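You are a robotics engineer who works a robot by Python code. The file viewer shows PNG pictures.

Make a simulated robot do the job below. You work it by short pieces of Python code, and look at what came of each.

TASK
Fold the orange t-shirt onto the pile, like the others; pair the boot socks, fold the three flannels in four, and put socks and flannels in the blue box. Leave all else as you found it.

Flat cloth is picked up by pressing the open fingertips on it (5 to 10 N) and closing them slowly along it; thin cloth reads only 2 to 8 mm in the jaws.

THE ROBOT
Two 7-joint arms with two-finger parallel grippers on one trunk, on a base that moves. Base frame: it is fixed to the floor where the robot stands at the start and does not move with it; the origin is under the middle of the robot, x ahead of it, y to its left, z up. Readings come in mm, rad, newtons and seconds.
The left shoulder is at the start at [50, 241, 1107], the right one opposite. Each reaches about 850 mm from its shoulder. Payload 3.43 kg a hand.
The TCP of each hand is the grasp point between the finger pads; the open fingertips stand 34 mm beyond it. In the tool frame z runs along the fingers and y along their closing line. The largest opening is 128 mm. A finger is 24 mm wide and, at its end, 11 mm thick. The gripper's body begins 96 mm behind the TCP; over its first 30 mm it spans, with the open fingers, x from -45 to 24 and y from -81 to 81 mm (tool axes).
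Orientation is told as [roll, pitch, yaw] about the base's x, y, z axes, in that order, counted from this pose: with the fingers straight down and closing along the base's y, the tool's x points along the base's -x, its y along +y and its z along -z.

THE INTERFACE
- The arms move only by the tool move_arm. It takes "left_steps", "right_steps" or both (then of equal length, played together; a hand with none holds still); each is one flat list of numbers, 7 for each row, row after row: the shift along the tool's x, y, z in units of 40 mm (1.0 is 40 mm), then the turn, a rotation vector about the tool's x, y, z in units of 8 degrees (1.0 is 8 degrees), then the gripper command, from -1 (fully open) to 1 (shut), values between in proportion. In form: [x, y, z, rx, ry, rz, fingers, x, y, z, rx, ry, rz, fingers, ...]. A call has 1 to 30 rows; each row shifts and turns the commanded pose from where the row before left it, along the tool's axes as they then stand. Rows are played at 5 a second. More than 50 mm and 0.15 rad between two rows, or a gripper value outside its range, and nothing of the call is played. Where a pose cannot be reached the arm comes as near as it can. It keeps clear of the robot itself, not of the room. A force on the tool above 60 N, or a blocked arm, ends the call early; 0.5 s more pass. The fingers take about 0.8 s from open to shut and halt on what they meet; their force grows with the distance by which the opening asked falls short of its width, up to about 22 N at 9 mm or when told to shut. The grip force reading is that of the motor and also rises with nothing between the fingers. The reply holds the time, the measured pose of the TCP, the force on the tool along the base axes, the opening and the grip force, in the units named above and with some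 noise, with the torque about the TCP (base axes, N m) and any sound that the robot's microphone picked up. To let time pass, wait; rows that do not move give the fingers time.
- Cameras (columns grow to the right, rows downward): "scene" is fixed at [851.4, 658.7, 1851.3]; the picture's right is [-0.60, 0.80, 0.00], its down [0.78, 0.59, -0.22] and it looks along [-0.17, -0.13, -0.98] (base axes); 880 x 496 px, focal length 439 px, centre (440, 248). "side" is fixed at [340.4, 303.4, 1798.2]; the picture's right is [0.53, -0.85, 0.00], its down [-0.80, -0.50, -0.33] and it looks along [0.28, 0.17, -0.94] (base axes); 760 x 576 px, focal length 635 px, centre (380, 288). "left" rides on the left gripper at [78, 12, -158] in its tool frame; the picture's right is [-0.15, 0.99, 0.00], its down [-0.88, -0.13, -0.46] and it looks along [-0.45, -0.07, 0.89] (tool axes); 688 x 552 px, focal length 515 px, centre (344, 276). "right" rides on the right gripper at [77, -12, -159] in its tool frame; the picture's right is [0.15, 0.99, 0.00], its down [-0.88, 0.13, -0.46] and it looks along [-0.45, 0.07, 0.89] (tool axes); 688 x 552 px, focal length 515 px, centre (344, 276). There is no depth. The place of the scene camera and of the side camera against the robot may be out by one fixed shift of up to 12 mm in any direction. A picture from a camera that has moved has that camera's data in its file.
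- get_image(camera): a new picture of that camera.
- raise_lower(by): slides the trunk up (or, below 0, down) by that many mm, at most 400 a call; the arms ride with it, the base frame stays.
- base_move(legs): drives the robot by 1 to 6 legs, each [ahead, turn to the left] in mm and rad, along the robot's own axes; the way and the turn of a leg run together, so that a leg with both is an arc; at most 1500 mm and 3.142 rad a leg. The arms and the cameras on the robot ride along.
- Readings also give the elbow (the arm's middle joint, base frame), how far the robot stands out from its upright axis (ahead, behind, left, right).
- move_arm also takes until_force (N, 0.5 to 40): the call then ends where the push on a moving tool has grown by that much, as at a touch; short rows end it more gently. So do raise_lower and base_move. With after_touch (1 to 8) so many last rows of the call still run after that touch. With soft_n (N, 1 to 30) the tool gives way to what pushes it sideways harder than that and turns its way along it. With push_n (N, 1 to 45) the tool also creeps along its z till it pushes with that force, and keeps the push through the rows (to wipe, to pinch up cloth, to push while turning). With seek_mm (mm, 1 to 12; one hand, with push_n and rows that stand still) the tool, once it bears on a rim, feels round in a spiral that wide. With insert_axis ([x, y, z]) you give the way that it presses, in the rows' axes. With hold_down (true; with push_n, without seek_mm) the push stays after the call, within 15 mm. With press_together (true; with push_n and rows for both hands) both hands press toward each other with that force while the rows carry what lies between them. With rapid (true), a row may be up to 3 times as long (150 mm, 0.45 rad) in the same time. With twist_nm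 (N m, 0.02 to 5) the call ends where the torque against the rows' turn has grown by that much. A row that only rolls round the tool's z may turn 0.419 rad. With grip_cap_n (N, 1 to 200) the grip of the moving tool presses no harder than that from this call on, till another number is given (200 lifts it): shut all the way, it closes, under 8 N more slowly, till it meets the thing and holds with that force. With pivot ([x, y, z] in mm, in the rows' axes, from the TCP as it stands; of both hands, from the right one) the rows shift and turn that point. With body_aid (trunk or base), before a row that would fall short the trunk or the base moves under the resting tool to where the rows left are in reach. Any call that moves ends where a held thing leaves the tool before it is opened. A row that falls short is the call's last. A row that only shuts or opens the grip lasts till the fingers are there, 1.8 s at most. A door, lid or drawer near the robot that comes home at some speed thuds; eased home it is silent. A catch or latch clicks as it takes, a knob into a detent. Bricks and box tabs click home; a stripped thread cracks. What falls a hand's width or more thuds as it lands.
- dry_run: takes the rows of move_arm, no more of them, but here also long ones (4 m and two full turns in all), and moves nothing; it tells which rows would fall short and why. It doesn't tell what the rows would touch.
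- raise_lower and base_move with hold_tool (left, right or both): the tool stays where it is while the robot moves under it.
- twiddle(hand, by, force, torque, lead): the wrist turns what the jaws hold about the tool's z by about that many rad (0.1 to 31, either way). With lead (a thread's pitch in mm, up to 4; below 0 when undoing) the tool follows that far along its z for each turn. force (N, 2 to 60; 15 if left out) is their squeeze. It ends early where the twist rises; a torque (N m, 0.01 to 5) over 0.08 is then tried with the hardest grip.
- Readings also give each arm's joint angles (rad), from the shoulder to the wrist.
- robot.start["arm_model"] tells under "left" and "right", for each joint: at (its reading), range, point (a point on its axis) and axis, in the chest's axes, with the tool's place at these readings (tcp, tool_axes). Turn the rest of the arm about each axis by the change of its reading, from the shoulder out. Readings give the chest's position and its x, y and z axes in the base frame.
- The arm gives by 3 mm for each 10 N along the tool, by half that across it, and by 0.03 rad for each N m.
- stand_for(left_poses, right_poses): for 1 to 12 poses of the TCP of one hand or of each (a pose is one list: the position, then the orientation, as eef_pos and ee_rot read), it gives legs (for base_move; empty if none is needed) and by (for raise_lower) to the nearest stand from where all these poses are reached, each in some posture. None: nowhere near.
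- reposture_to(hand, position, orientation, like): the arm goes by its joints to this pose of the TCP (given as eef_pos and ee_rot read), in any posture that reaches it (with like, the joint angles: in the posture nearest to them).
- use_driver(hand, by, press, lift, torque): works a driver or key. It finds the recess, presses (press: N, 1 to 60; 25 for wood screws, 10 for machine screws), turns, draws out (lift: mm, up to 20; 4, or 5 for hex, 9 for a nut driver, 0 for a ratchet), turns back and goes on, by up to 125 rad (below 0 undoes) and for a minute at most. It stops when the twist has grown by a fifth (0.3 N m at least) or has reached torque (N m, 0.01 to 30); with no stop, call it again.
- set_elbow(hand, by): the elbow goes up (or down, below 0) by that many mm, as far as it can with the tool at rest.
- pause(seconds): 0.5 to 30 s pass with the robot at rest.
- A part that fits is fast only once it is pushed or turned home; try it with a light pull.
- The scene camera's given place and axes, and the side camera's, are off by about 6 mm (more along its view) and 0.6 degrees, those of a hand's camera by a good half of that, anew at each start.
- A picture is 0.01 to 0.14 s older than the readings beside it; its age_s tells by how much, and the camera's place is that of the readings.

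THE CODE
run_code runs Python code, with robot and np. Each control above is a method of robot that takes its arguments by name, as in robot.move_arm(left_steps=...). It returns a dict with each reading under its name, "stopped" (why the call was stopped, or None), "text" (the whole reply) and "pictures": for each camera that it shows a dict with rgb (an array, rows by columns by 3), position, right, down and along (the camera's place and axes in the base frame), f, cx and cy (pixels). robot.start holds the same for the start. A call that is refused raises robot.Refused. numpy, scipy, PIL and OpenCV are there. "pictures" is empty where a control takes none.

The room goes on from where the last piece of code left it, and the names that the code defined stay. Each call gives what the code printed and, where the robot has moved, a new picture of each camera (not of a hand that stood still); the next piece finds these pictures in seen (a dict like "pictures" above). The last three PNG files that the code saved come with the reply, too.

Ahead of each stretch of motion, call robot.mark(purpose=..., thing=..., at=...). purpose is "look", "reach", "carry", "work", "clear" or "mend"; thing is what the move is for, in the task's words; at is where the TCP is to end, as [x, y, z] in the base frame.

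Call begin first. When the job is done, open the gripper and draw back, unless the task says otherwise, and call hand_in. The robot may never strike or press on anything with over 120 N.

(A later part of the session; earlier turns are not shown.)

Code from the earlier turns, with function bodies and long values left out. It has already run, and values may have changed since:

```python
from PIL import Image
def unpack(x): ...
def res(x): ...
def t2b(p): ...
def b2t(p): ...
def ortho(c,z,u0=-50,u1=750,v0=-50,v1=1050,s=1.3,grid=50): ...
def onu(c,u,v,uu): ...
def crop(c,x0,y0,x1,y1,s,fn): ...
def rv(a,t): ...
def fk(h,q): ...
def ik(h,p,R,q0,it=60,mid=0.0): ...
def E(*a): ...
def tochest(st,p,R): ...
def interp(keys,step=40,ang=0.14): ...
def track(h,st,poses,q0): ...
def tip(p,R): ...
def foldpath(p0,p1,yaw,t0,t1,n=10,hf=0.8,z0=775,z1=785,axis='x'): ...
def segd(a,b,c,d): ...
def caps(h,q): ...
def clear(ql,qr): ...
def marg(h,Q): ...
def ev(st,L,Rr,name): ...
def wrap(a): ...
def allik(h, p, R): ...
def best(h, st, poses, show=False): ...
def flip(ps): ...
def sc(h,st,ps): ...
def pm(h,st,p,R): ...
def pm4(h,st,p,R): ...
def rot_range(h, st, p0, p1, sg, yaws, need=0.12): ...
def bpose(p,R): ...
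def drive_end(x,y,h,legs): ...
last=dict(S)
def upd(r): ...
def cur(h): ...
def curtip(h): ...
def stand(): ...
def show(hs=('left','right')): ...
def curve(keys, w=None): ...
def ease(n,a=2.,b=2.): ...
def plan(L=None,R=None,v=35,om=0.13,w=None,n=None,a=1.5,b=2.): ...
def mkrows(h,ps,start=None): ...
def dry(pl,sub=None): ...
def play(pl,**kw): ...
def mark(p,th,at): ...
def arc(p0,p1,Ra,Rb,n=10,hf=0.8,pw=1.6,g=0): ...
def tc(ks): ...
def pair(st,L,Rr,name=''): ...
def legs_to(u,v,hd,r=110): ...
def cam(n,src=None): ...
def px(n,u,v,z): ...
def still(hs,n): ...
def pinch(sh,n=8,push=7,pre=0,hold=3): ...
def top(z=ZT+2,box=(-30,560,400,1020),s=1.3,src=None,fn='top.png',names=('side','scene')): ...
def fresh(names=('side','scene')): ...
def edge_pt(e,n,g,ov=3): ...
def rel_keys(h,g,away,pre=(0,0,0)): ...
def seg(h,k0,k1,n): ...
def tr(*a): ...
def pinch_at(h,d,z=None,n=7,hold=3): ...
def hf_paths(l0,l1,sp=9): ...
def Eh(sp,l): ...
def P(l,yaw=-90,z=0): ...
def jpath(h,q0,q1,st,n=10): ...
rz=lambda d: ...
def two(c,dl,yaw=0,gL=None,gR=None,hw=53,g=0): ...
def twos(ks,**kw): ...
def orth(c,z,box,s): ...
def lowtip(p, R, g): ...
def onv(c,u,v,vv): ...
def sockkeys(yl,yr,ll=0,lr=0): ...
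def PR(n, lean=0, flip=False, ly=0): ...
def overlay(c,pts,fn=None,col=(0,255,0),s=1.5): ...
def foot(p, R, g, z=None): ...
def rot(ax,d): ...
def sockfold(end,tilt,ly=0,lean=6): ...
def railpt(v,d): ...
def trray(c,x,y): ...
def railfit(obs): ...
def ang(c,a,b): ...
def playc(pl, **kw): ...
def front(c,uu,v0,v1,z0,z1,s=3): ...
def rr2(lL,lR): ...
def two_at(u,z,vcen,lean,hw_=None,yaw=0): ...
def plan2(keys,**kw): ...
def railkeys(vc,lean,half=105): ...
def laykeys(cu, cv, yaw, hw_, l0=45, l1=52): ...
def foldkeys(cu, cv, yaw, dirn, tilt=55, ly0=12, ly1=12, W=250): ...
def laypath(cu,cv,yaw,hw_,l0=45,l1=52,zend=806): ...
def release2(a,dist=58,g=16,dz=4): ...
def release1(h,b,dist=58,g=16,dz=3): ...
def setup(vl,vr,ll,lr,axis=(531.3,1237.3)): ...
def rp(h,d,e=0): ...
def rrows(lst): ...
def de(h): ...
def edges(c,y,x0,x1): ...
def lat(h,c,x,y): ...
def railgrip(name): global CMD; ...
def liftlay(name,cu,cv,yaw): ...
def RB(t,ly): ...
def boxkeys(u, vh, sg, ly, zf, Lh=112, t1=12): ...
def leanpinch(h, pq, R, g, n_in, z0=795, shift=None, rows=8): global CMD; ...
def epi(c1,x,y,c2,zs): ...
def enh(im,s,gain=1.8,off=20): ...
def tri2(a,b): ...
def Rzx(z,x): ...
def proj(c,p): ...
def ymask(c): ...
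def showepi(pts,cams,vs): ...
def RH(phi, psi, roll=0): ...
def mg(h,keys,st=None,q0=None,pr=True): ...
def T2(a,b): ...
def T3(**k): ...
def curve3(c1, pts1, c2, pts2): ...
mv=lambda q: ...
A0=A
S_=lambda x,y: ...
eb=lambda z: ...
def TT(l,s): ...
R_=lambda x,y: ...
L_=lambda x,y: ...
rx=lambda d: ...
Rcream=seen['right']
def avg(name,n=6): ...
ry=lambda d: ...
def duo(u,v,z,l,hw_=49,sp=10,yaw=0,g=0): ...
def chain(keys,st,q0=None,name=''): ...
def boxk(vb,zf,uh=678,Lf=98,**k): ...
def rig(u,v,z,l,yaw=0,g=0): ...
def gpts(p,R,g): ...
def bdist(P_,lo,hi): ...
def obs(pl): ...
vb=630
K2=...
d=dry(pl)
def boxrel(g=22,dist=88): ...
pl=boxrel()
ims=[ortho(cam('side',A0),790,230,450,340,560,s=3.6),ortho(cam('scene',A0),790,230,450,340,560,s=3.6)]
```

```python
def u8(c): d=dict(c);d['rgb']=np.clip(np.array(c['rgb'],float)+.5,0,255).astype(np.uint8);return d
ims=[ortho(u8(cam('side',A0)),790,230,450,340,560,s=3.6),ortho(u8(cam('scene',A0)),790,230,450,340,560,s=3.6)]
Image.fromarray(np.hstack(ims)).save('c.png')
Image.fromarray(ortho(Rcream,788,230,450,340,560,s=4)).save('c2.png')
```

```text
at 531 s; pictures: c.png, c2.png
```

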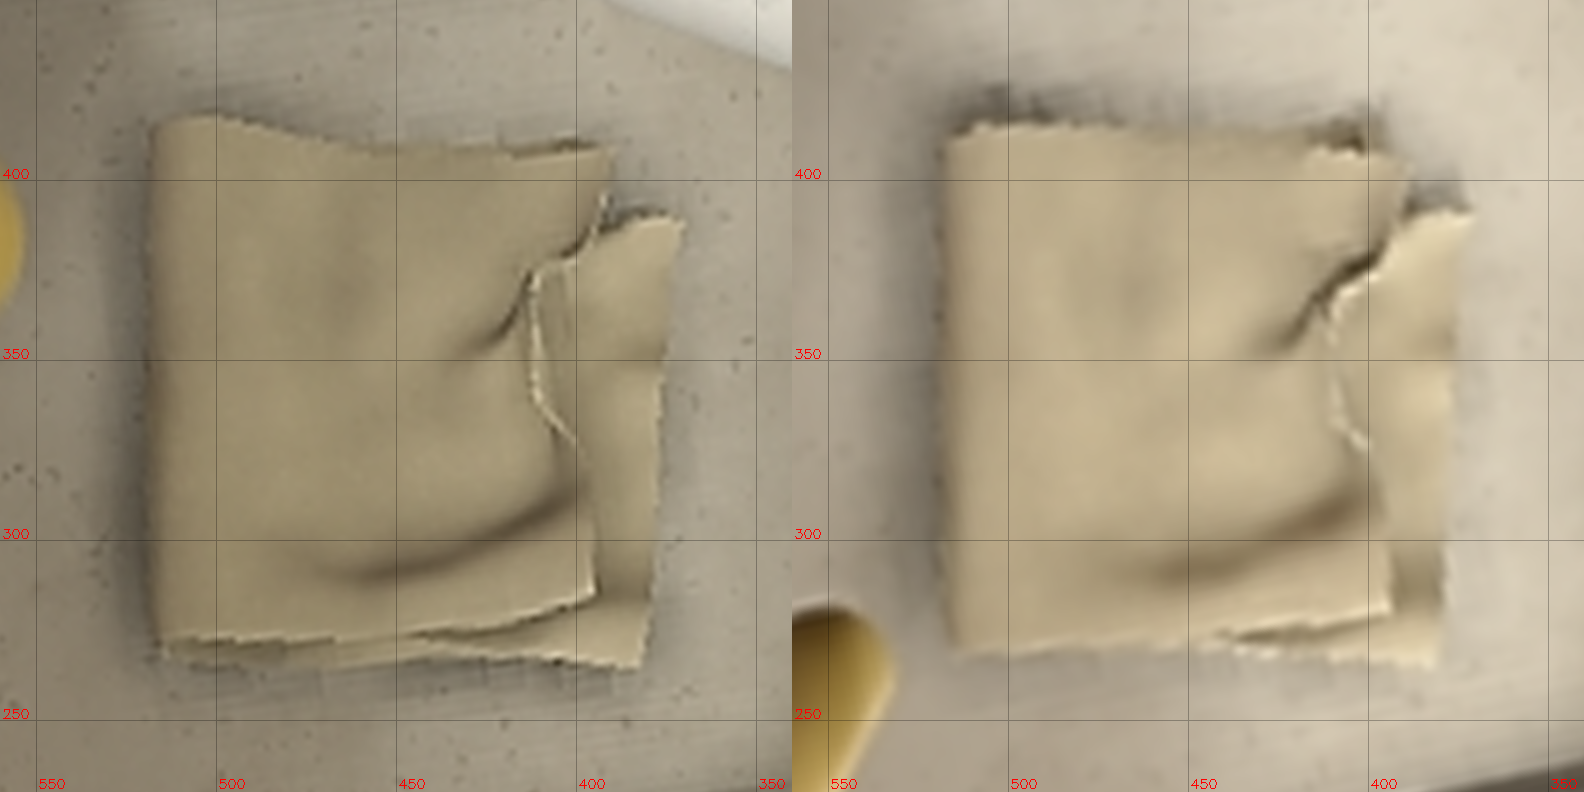

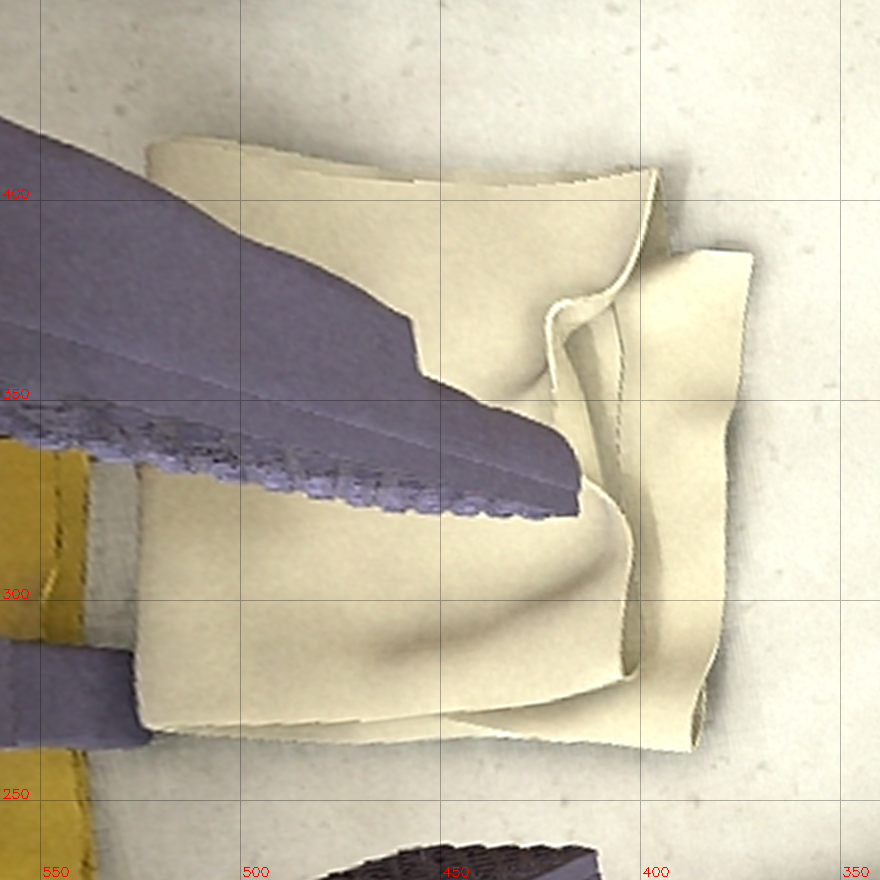

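```python
k=duo(286,461,838,6,hw_=42,sp=12,g=50)
km=duo(400,545,895,22,hw_=44,sp=11,g=40)
pl=plan(L=[km[0],k[0]],R=[km[1],k[1]],v=30,om=0.12,a=2,b=3);obs(pl)
st=stand();Ql,_=track('left',st,tc(pl['left']),last['left_joint angles']);Qr,_=track('right',st,tc(pl['right']),last['right_joint angles'])
cl=[round(clear(a,b)) for a,b in zip(Ql,Qr)];print('clear',cl,Ql[-1],Qr[-1])
k2=duo(286,461,786,6,hw_=42,sp=12,g=50)
d=dry(plan(L=[km[0],k[0],k2[0]],R=[km[1],k[1],k2[1]],v=30,om=0.12))
if 'every row' in d['text']:
    mark('reach','cream flannel',tip(*k2[0][:2])[0]);play(pl);show()
    A={n:avg(n,4) for n in('left','right')}
    Image.fromarray(np.vstack([np.hstack([ortho(A[h],z,240,430,355,555,s=3.2) for h in('left','right')]) for z in(786,800)])).save('h.png')
```

```text
left {'front': (26, 0), 'back': (161, 0), 'boxR': (177, 8), 'boxL': (150, 0), 'pink': (35, 1), 'rail': (134, 0)}
right {'front': (25, 0), 'back': (162, 0), 'boxR': (115, 5), 'boxL': (239, 0), 'pink': (26, 0), 'rail': (135, 0)}
clear [43, 43, 42, 42, 42, 41, 41, 40, 40, 39, 38, 38, 38] [ 1.53 -0.03 -1.55  1.27  1.47 -1.35 -0.24] [ 1.49  0.94 -1.5   1.78  1.59 -1.36 -0.78]
dry 17 rows: every row is in reach
["left joints allow a turn about the tool's z of: [2.793, -3.316]", "right joints allow a turn about the tool's z of: [3.665, -2.094]"]
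miss {'left': [-0.2, 0.1, 0.1], 'right': [0.1, -0.1, -1.3]}
t 534.1 stopped None stand [-196.11  646.77   -1.91 1114.5 ]
  left tip [285.79 503.15 838.13] z [ 0.1  -0.21 -0.97] x [ 0.02  0.98 -0.21] F [ 2.4  -0.75  1.5 ] gap 50.5 gf 0.0 q [ 1.28 -0.07 -1.23  1.29  1.14 -1.59 -0.29]
  right tip [286.05 418.89 836.66] z [ 0.11  0.21 -0.97] x [ 0.02 -0.98 -0.21] F [ 0.5   1.86 -1.  ] gap 50.1 gf 0.1 q [ 1.58  0.95 -1.63  1.8   1.63 -1.29 -0.78]
at 534 s; pictures: scene, right, left, side, h.png
```

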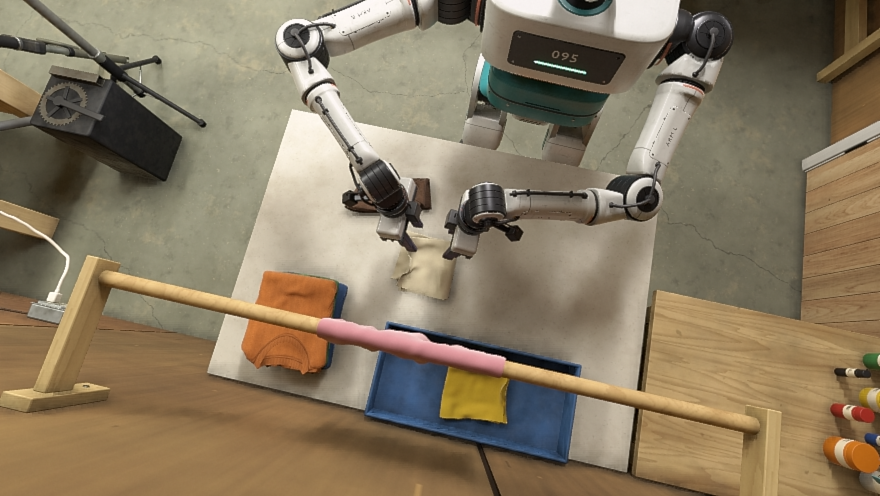

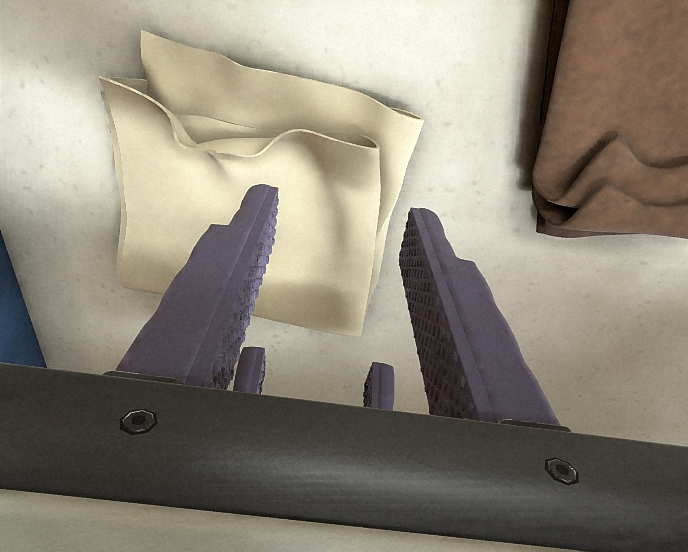

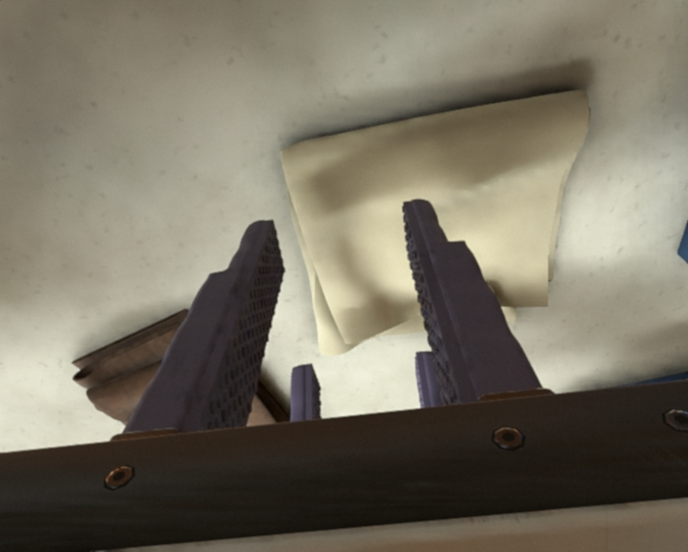

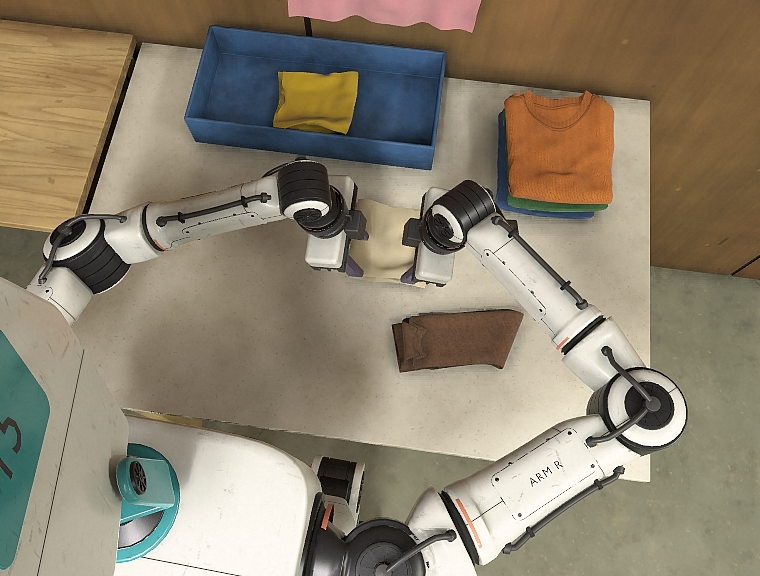

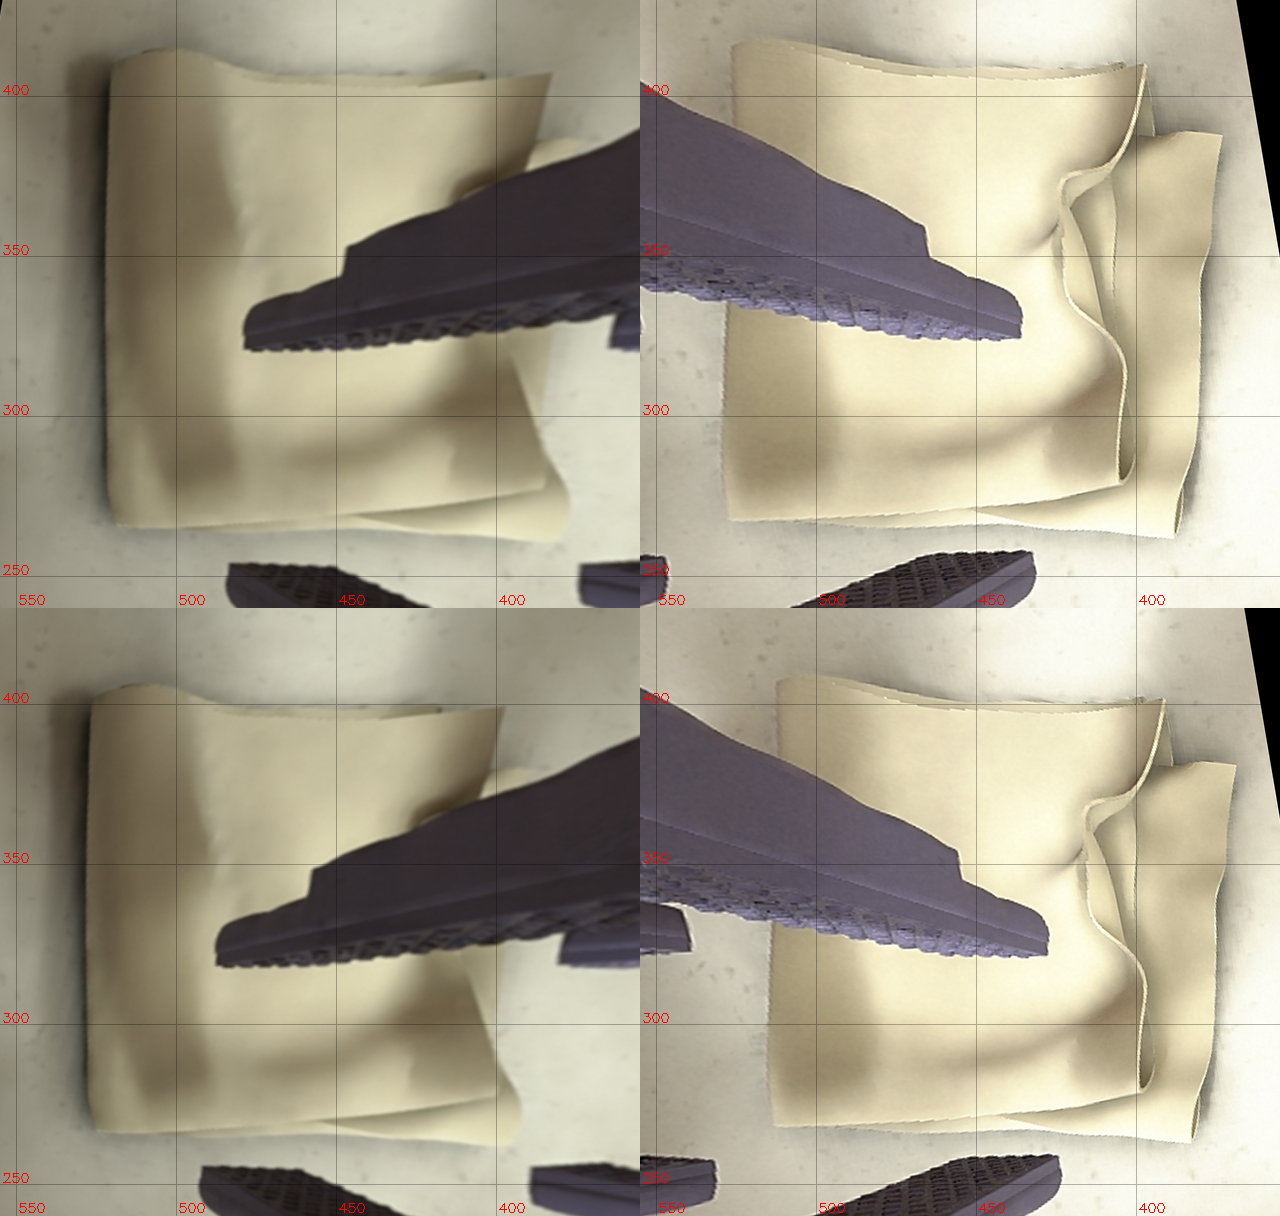

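```python
k=duo(285.2,461,788.5,6,hw_=42,sp=12,yaw=-1,g=50)
pl=plan(L=[k[0]],R=[k[1]],v=14,a=1.5,b=2.5);play(pl)
mark('carry','cream flannel',tip(*duo(572,630,840,37)[0][:2])[0])
pinch({'left':(22,0,0),'right':(22,0,0)},n=9,push=7.5,pre=2,hold=5)
H0={h:curtip(h) for h in('left','right')};c0=(H0['left'][0]+H0['right'][0])/2;L0,Y0=6,-1
if min(last['left_finger_gap'],last['right_finger_gap'])>3.8:
    pl=plan2([rig(c0[0]+3,c0[1],800,8,-1),rig(c0[0]+24,c0[1]+2,850,17,-1)],v=14,a=2,b=2)
    play(pl);show()
```

```text
["left joints allow a turn about the tool's z of: [2.618, -3.316]", "right joints allow a turn about the tool's z of: [3.665, -2.094]"]
miss {'left': [-0.4, 0.7, 0.5], 'right': [0.5, -0.0, -0.3]}
["left joints allow a turn about the tool's z of: [2.618, -3.316]", "right joints allow a turn about the tool's z of: [3.84, -2.094]"]
miss {'left': [-0.6, -2.5, -3.9], 'right': [0.8, 2.4, -2.9]}
t 539.1 stopped None stand [-196.11  646.77   -1.91 1115.8 ]
  left tip [306.95 501.17 785.17] z [ 0.1  -0.21 -0.97] x [ 0.04  0.98 -0.21] F [-0.76  0.01  8.6 ] gap 7.1 gf 18.9 q [ 1.22 -0.09 -1.28  1.15  1.1  -1.47 -0.41]
  right tip [307.78 421.4  785.33] z [ 0.11  0.21 -0.97] x [ 0.01 -0.98 -0.21] F [-0.23  2.18  6.7 ] gap 7.6 gf 6.9 q [ 1.49  0.88 -1.67  1.68  1.58 -1.19 -0.82]
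["left joints allow a turn about the tool's z of: [2.793, -2.967]", "right joints allow a turn about the tool's z of: [3.665, -2.269]"]
miss {'left': [1.4, 0.1, -3.6], 'right': [0.3, -0.6, -3.7]}
t 541.0 stopped None stand [-196.11  646.77   -1.91 1115.7 ]
  left tip [332.43 503.22 846.15] z [ 0.28 -0.21 -0.94] x [ 0.08  0.98 -0.19] F [ 1.02 -2.87  1.4 ] gap 3.6 gf 22.3 q [ 1.31 -0.06 -1.28  1.3   1.01 -1.5  -0.32]
  right tip [332.09 422.78 846.56] z [ 0.29  0.2  -0.94] x [ 0.04 -0.98 -0.2 ] F [ 0.92  2.55 -1.5 ] gap 5.7 gf 2.4 q [ 1.56  0.95 -1.61  1.81  1.48 -1.18 -0.74]
at 541 s; pictures: scene, right, left, side
```

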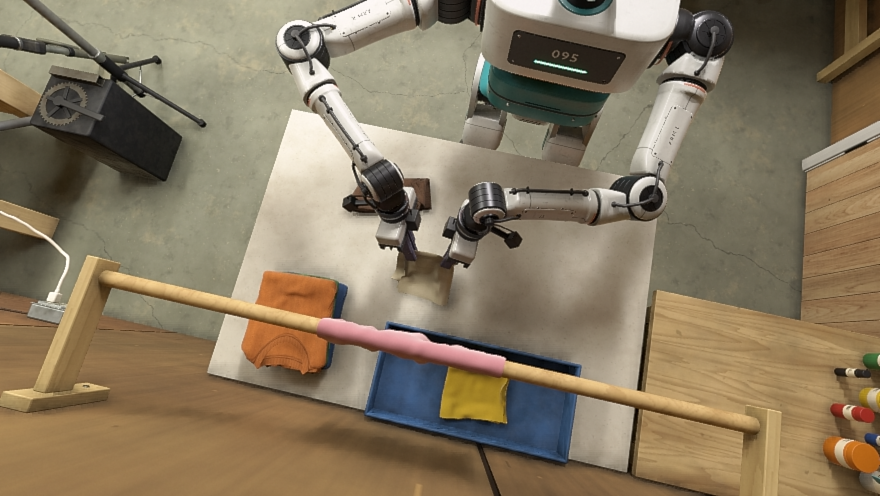

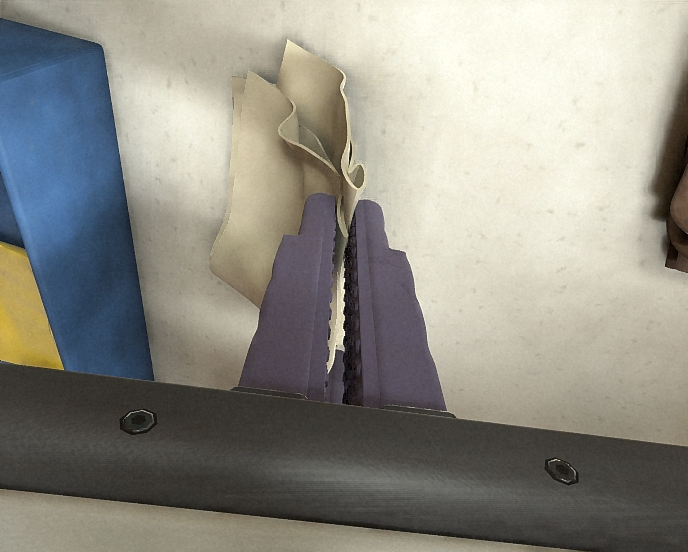

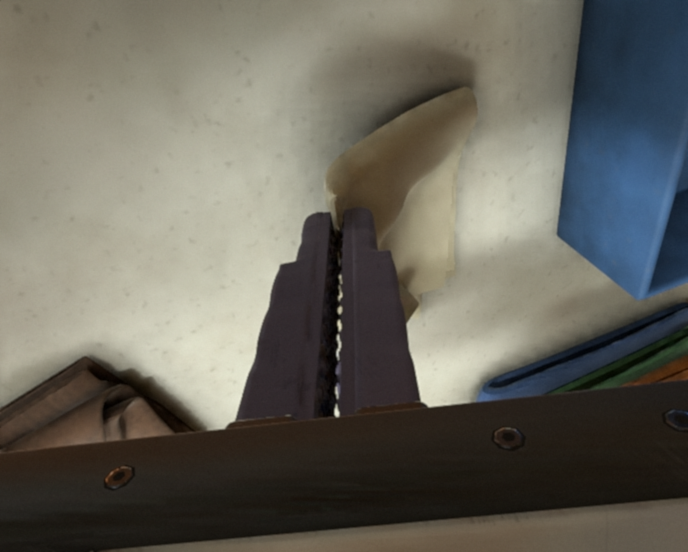

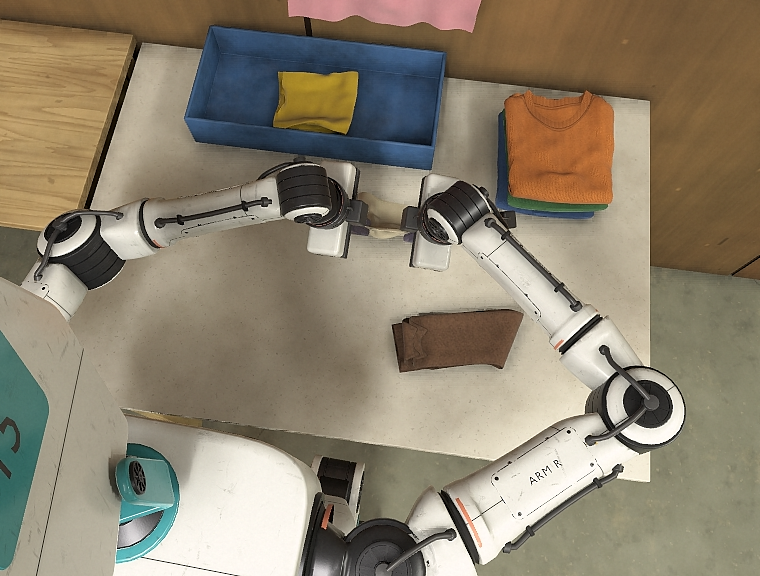

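```python
A={n:avg(n,6) for n in('left','right','scene','side')}
Image.fromarray(enh(A['right']['rgb'][30:290,200:420],4.5,1.3,30)).save('r.png')
Image.fromarray(enh(A['left']['rgb'][70:330,290:500],4.2,1.7,15)).save('l.png')
Image.fromarray(np.hstack([enh(A['side']['rgb'][180:260,335:435],8,1.5,10),enh(A['scene']['rgb'][235:315,380:480],8,1.6,10)])).save('s.png')
```

```text
at 541 s; pictures: r.png, l.png, s.png
```

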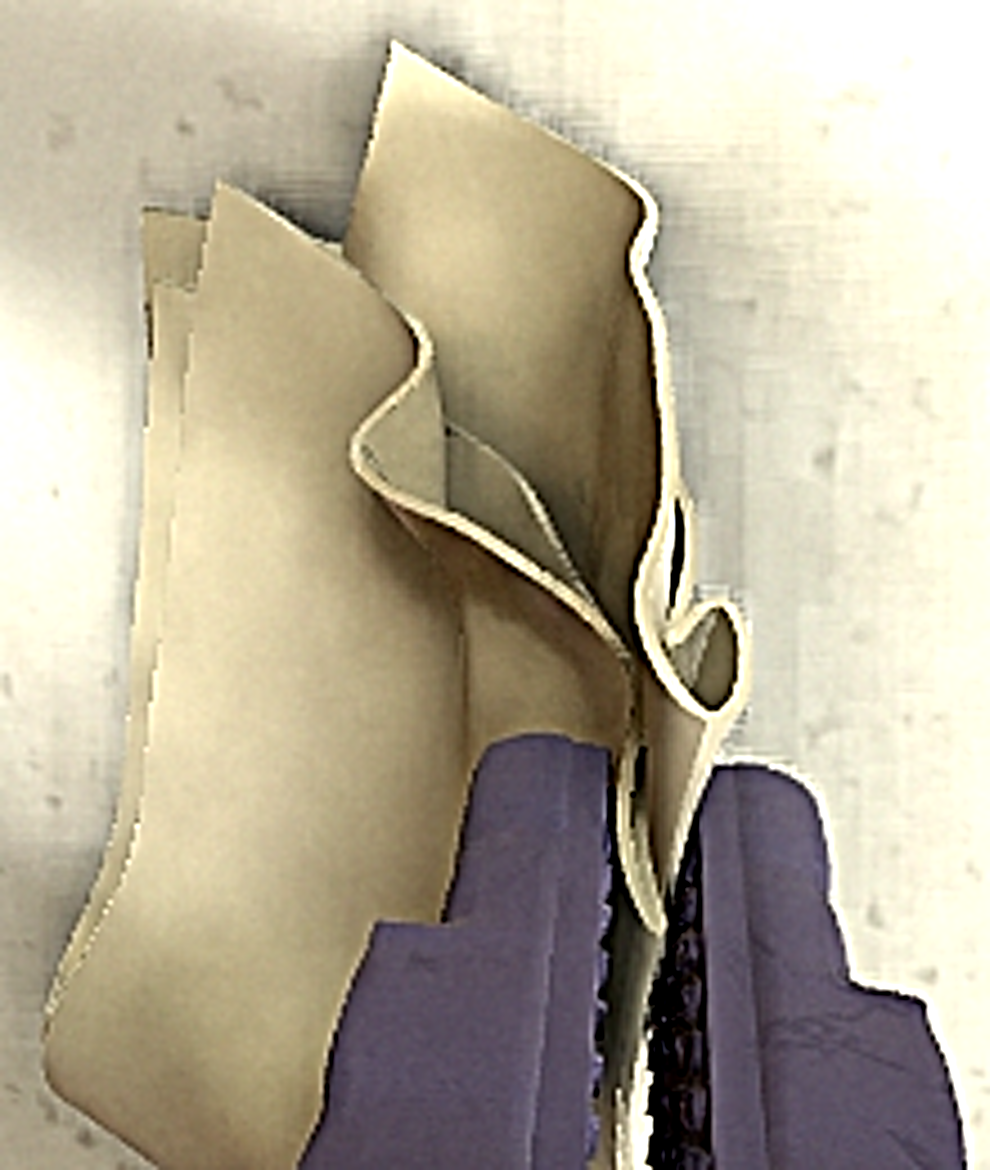

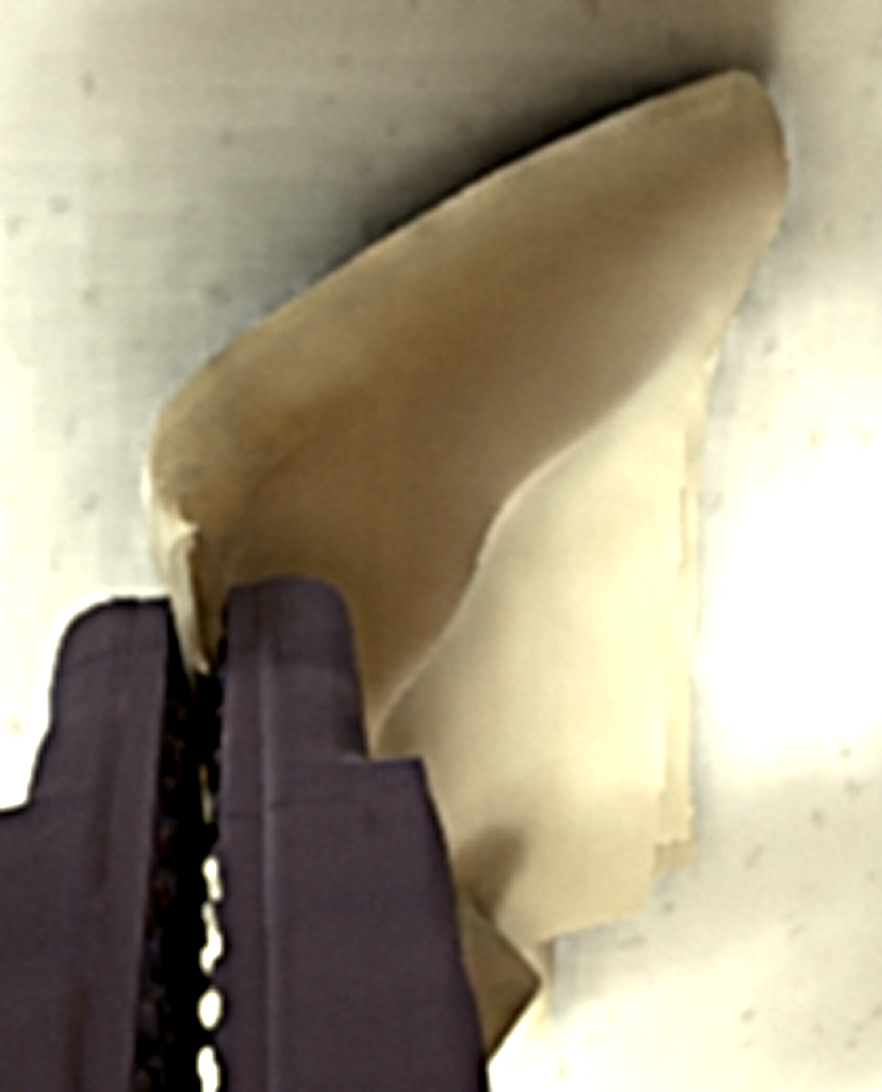

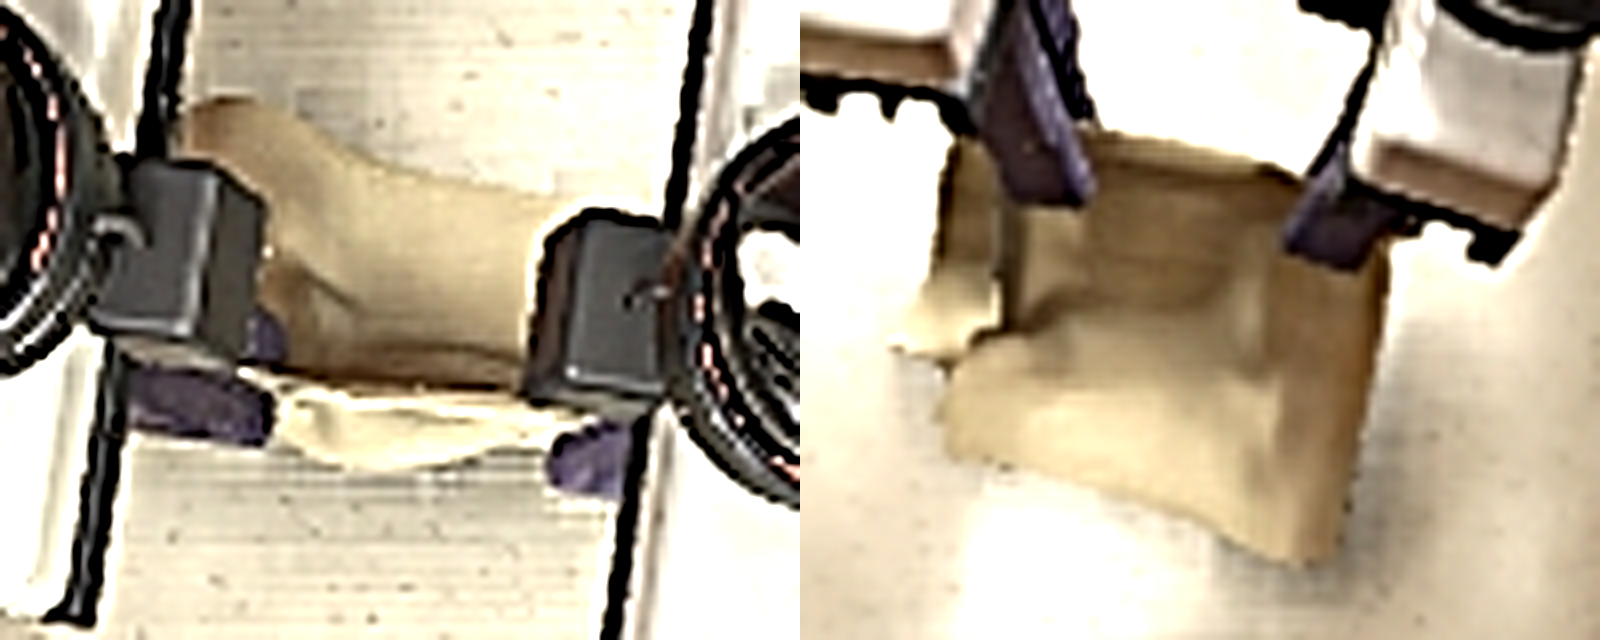

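```python
K1=[rig(372,490,915,28,0),rig(425,560,975,42),rig(470,622,992,54)]
pl=plan2(K1,v=20,om=.08,a=2,b=3);obs(pl);d=dry(pl)
if 'every row' in d['text']: play(pl);show()
A={n:avg(n,4) for n in('left','right')}
Image.fromarray(np.hstack([enh(A['left']['rgb'][70:390,140:420],3,1.6,15),enh(A['right']['rgb'][60:380,270:550],3,1.3,25)])).save('l.png')
```

```text
left {'front': (122, 4), 'back': (254, 16), 'boxR': (164, 2), 'boxL': (199, 16), 'pink': (89, 14), 'rail': (140, 15)}
right {'front': (120, 5), 'back': (253, 16), 'boxR': (126, 4), 'boxL': (269, 16), 'pink': (72, 16), 'rail': (137, 16)}
dry 17 rows: every row is in reach
["left joints allow a turn about the tool's z of: [3.491, -3.84]", "right joints allow a turn about the tool's z of: [4.363, -3.491]"]
miss {'left': [1.6, 0.1, -1.0], 'right': [-0.2, 0.4, -1.3]}
t 544.9 stopped None stand [-196.11  646.77   -1.91 1116.1 ]
  left tip [470.93 661.96 990.16] z [ 0.79 -0.22 -0.57] x [ 0.18  0.98 -0.13] F [3.52 0.28 0.  ] gap 3.5 gf 22.3 q [ 1.4   0.45 -1.27  1.73  0.64 -1.29 -0.39]
  right tip [470.48 582.55 991.59] z [ 0.79  0.21 -0.58] x [ 0.17 -0.98 -0.12] F [ 3.9   2.09 -0.8 ] gap 5.7 gf 2.6 q [ 1.66  0.53 -1.58  1.73  0.82 -1.06 -0.29]
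at 546 s; pictures: scene, right, left, side, l.png
```

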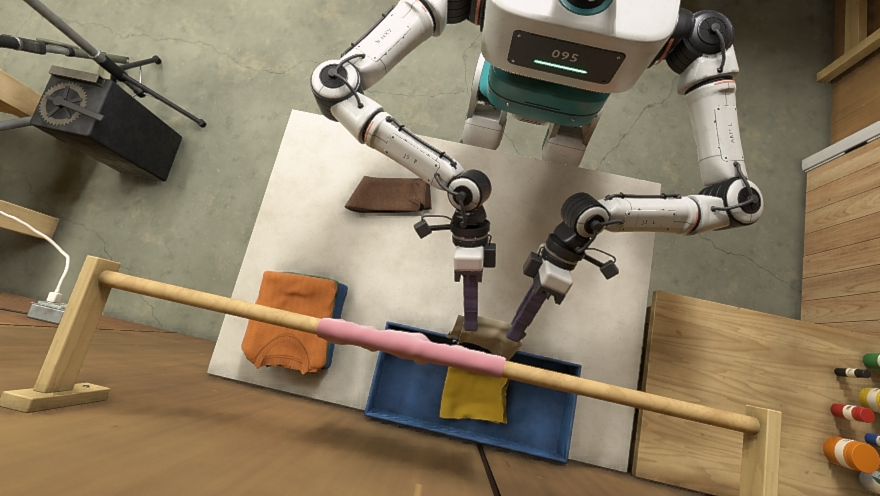

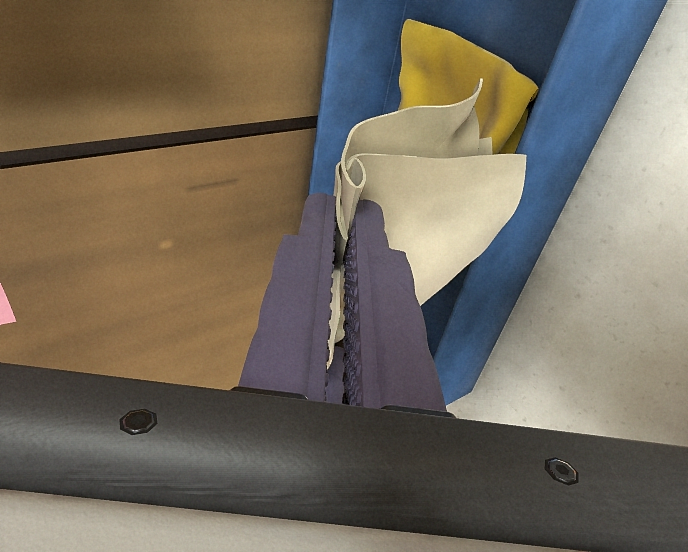

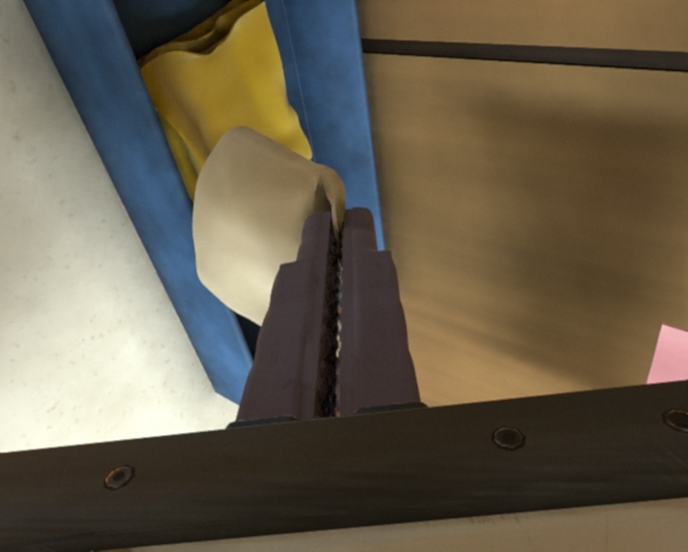

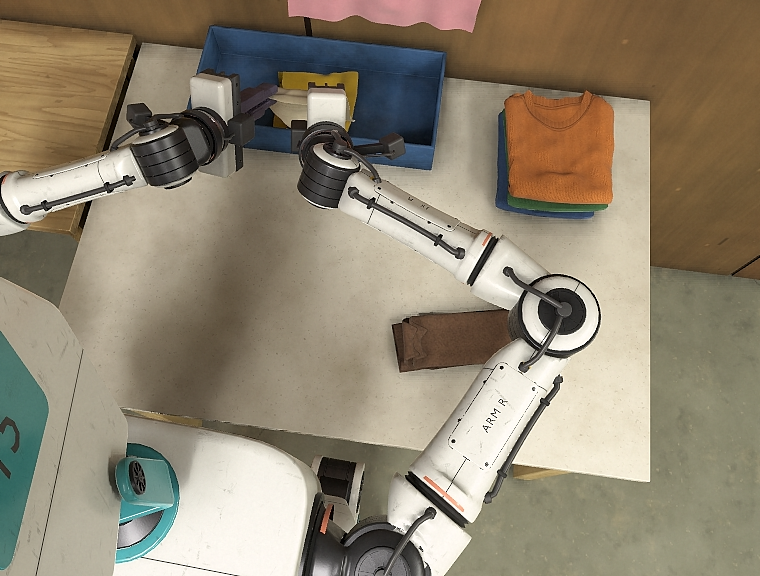

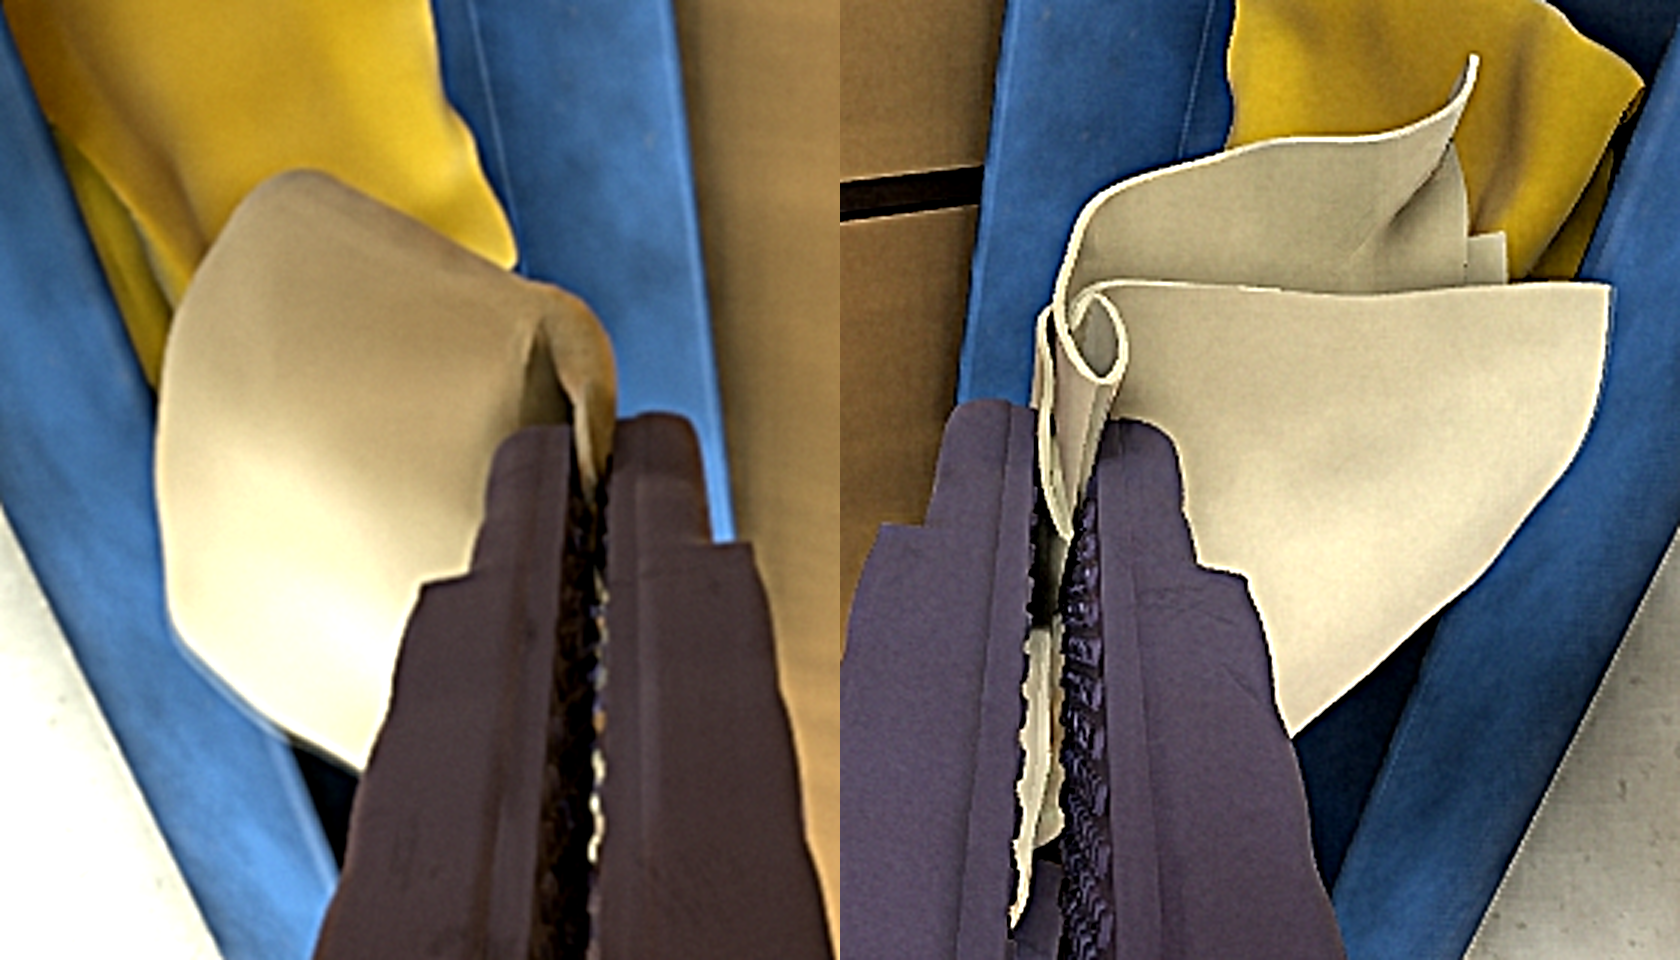

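```python
print('bottom corner',end=' ');T3(left=(197,276),right=(526,155))
for q in((481,78),(492,139)): print('r',[onv(A['right'],*q,vv).round() for vv in(535,545,555,565)])
for q in((240,126),(196,180)): print('l',[onv(A['left'],*q,vv).round() for vv in(660,672,684)])
S=fresh();top(z=797,box=(490,720,500,760),s=3,src=S)
```

```text
bottom corner [486.2 580.3 852.4] [4.0, 4.0]
r [array([492., 535., 909.]), array([515., 545., 881.]), array([538., 555., 853.]), array([560., 565., 824.])]
r [array([443., 535., 956.]), array([458., 545., 935.]), array([473., 555., 913.]), array([488., 565., 892.])]
l [array([541., 660., 865.]), array([521., 672., 889.]), array([500., 684., 912.])]
l [array([482., 660., 889.]), array([467., 672., 910.]), array([453., 684., 932.])]
at 546 s; pictures: top.png
```

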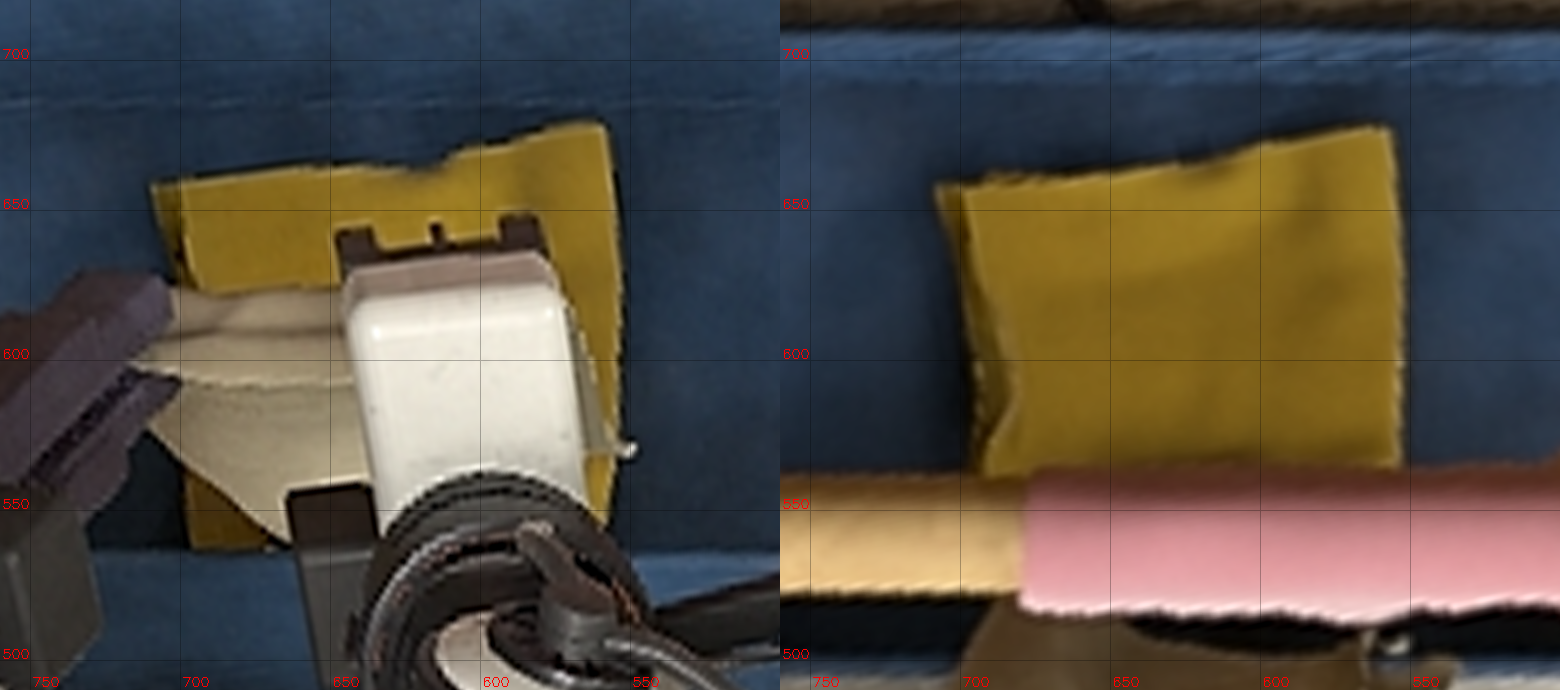

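```python
vb=635
K2=[rig(512,630,1000,64),rig(562,vb,962,65),rig(612,vb,940,63),rig(668,vb,934,62),rig(653,vb,912,58),rig(611,vb,872,48),rig(566,vb,840,38)]
pl=plan2(K2,v=19,om=.09,w=[46,62,55,62,42,60,62],a=2,b=2);obs(pl);d=dry(pl)
```

```text
left {'front': (14, 26), 'back': (58, 17), 'boxR': (257, 20), 'boxL': (82, 23), 'pink': (42, 8), 'rail': (126, 4)}
right {'front': (17, 26), 'back': (58, 17), 'boxR': (95, 23), 'boxL': (223, 21), 'pink': (11, 12), 'rail': (123, 4)}
dry 27 rows: every row is in reach
at 546 s; pictures: scene, side
```

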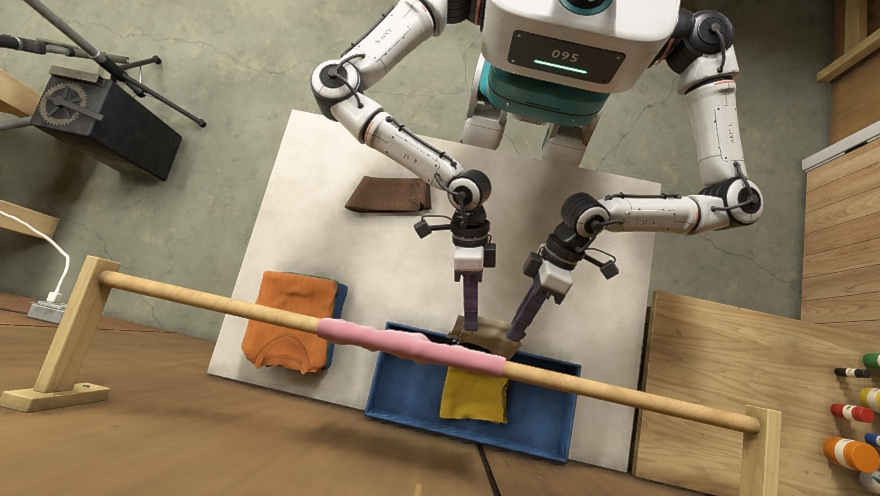

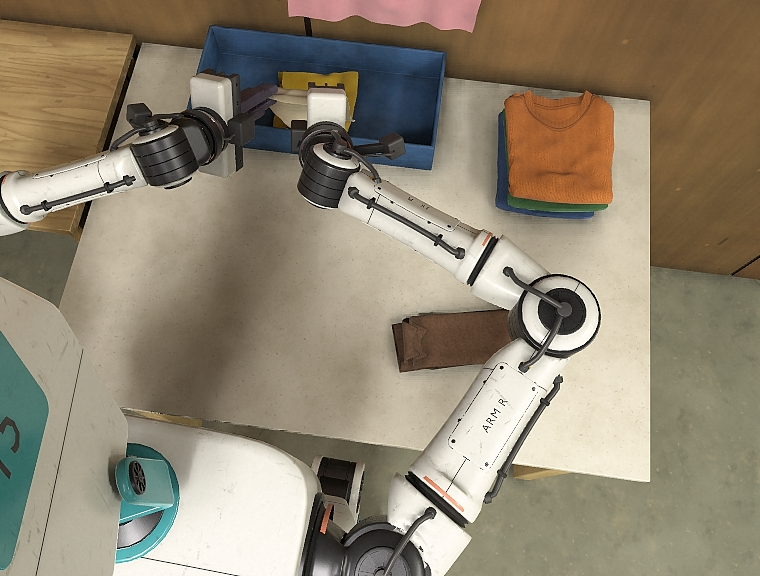

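```python
K2=[rig(512,630,1000,65),rig(562,vb,964,68),rig(612,vb,947,69),rig(668,vb,941,66)]
pl=plan2(K2,v=19,om=.09,w=[46,62,55,60],a=2,b=3);obs(pl);d=dry(pl)
if 'every row' in d['text']: play(pl);show()
```

```text
left {'front': (55, 12), 'back': (71, 15), 'boxR': (260, 12), 'boxL': (106, 12), 'pink': (45, 8), 'rail': (130, 3)}
right {'front': (58, 11), 'back': (73, 15), 'boxR': (118, 11), 'boxL': (227, 12), 'pink': (16, 14), 'rail': (127, 4)}
dry 16 rows: every row is in reach
["left joints allow a turn about the tool's z of: [3.142, -4.189]", "right joints allow a turn about the tool's z of: [4.538, -2.793]"]
miss {'left': [-0.0, -0.1, 0.3], 'right': [-0.1, -0.3, 1.0]}
t 549.6 stopped None stand [-196.11  646.77   -1.91 1114.3 ]
  left tip [667.5  674.74 940.32] z [ 0.9  -0.21 -0.39] x [ 0.19  0.98 -0.09] F [ 4.62 -0.21 -0.6 ] gap 3.5 gf 22.0 q [ 1.38  0.11 -1.37  0.73  0.53 -0.54 -0.6 ]
  right tip [668.43 594.81 942.96] z [ 0.9   0.21 -0.39] x [ 0.19 -0.98 -0.08] F [ 1.25  4.26 -1.3 ] gap 5.7 gf 2.8 q [ 1.5   0.02 -1.72  0.58  0.87 -0.39 -0.61]
at 550 s; pictures: scene, right, left, side
```

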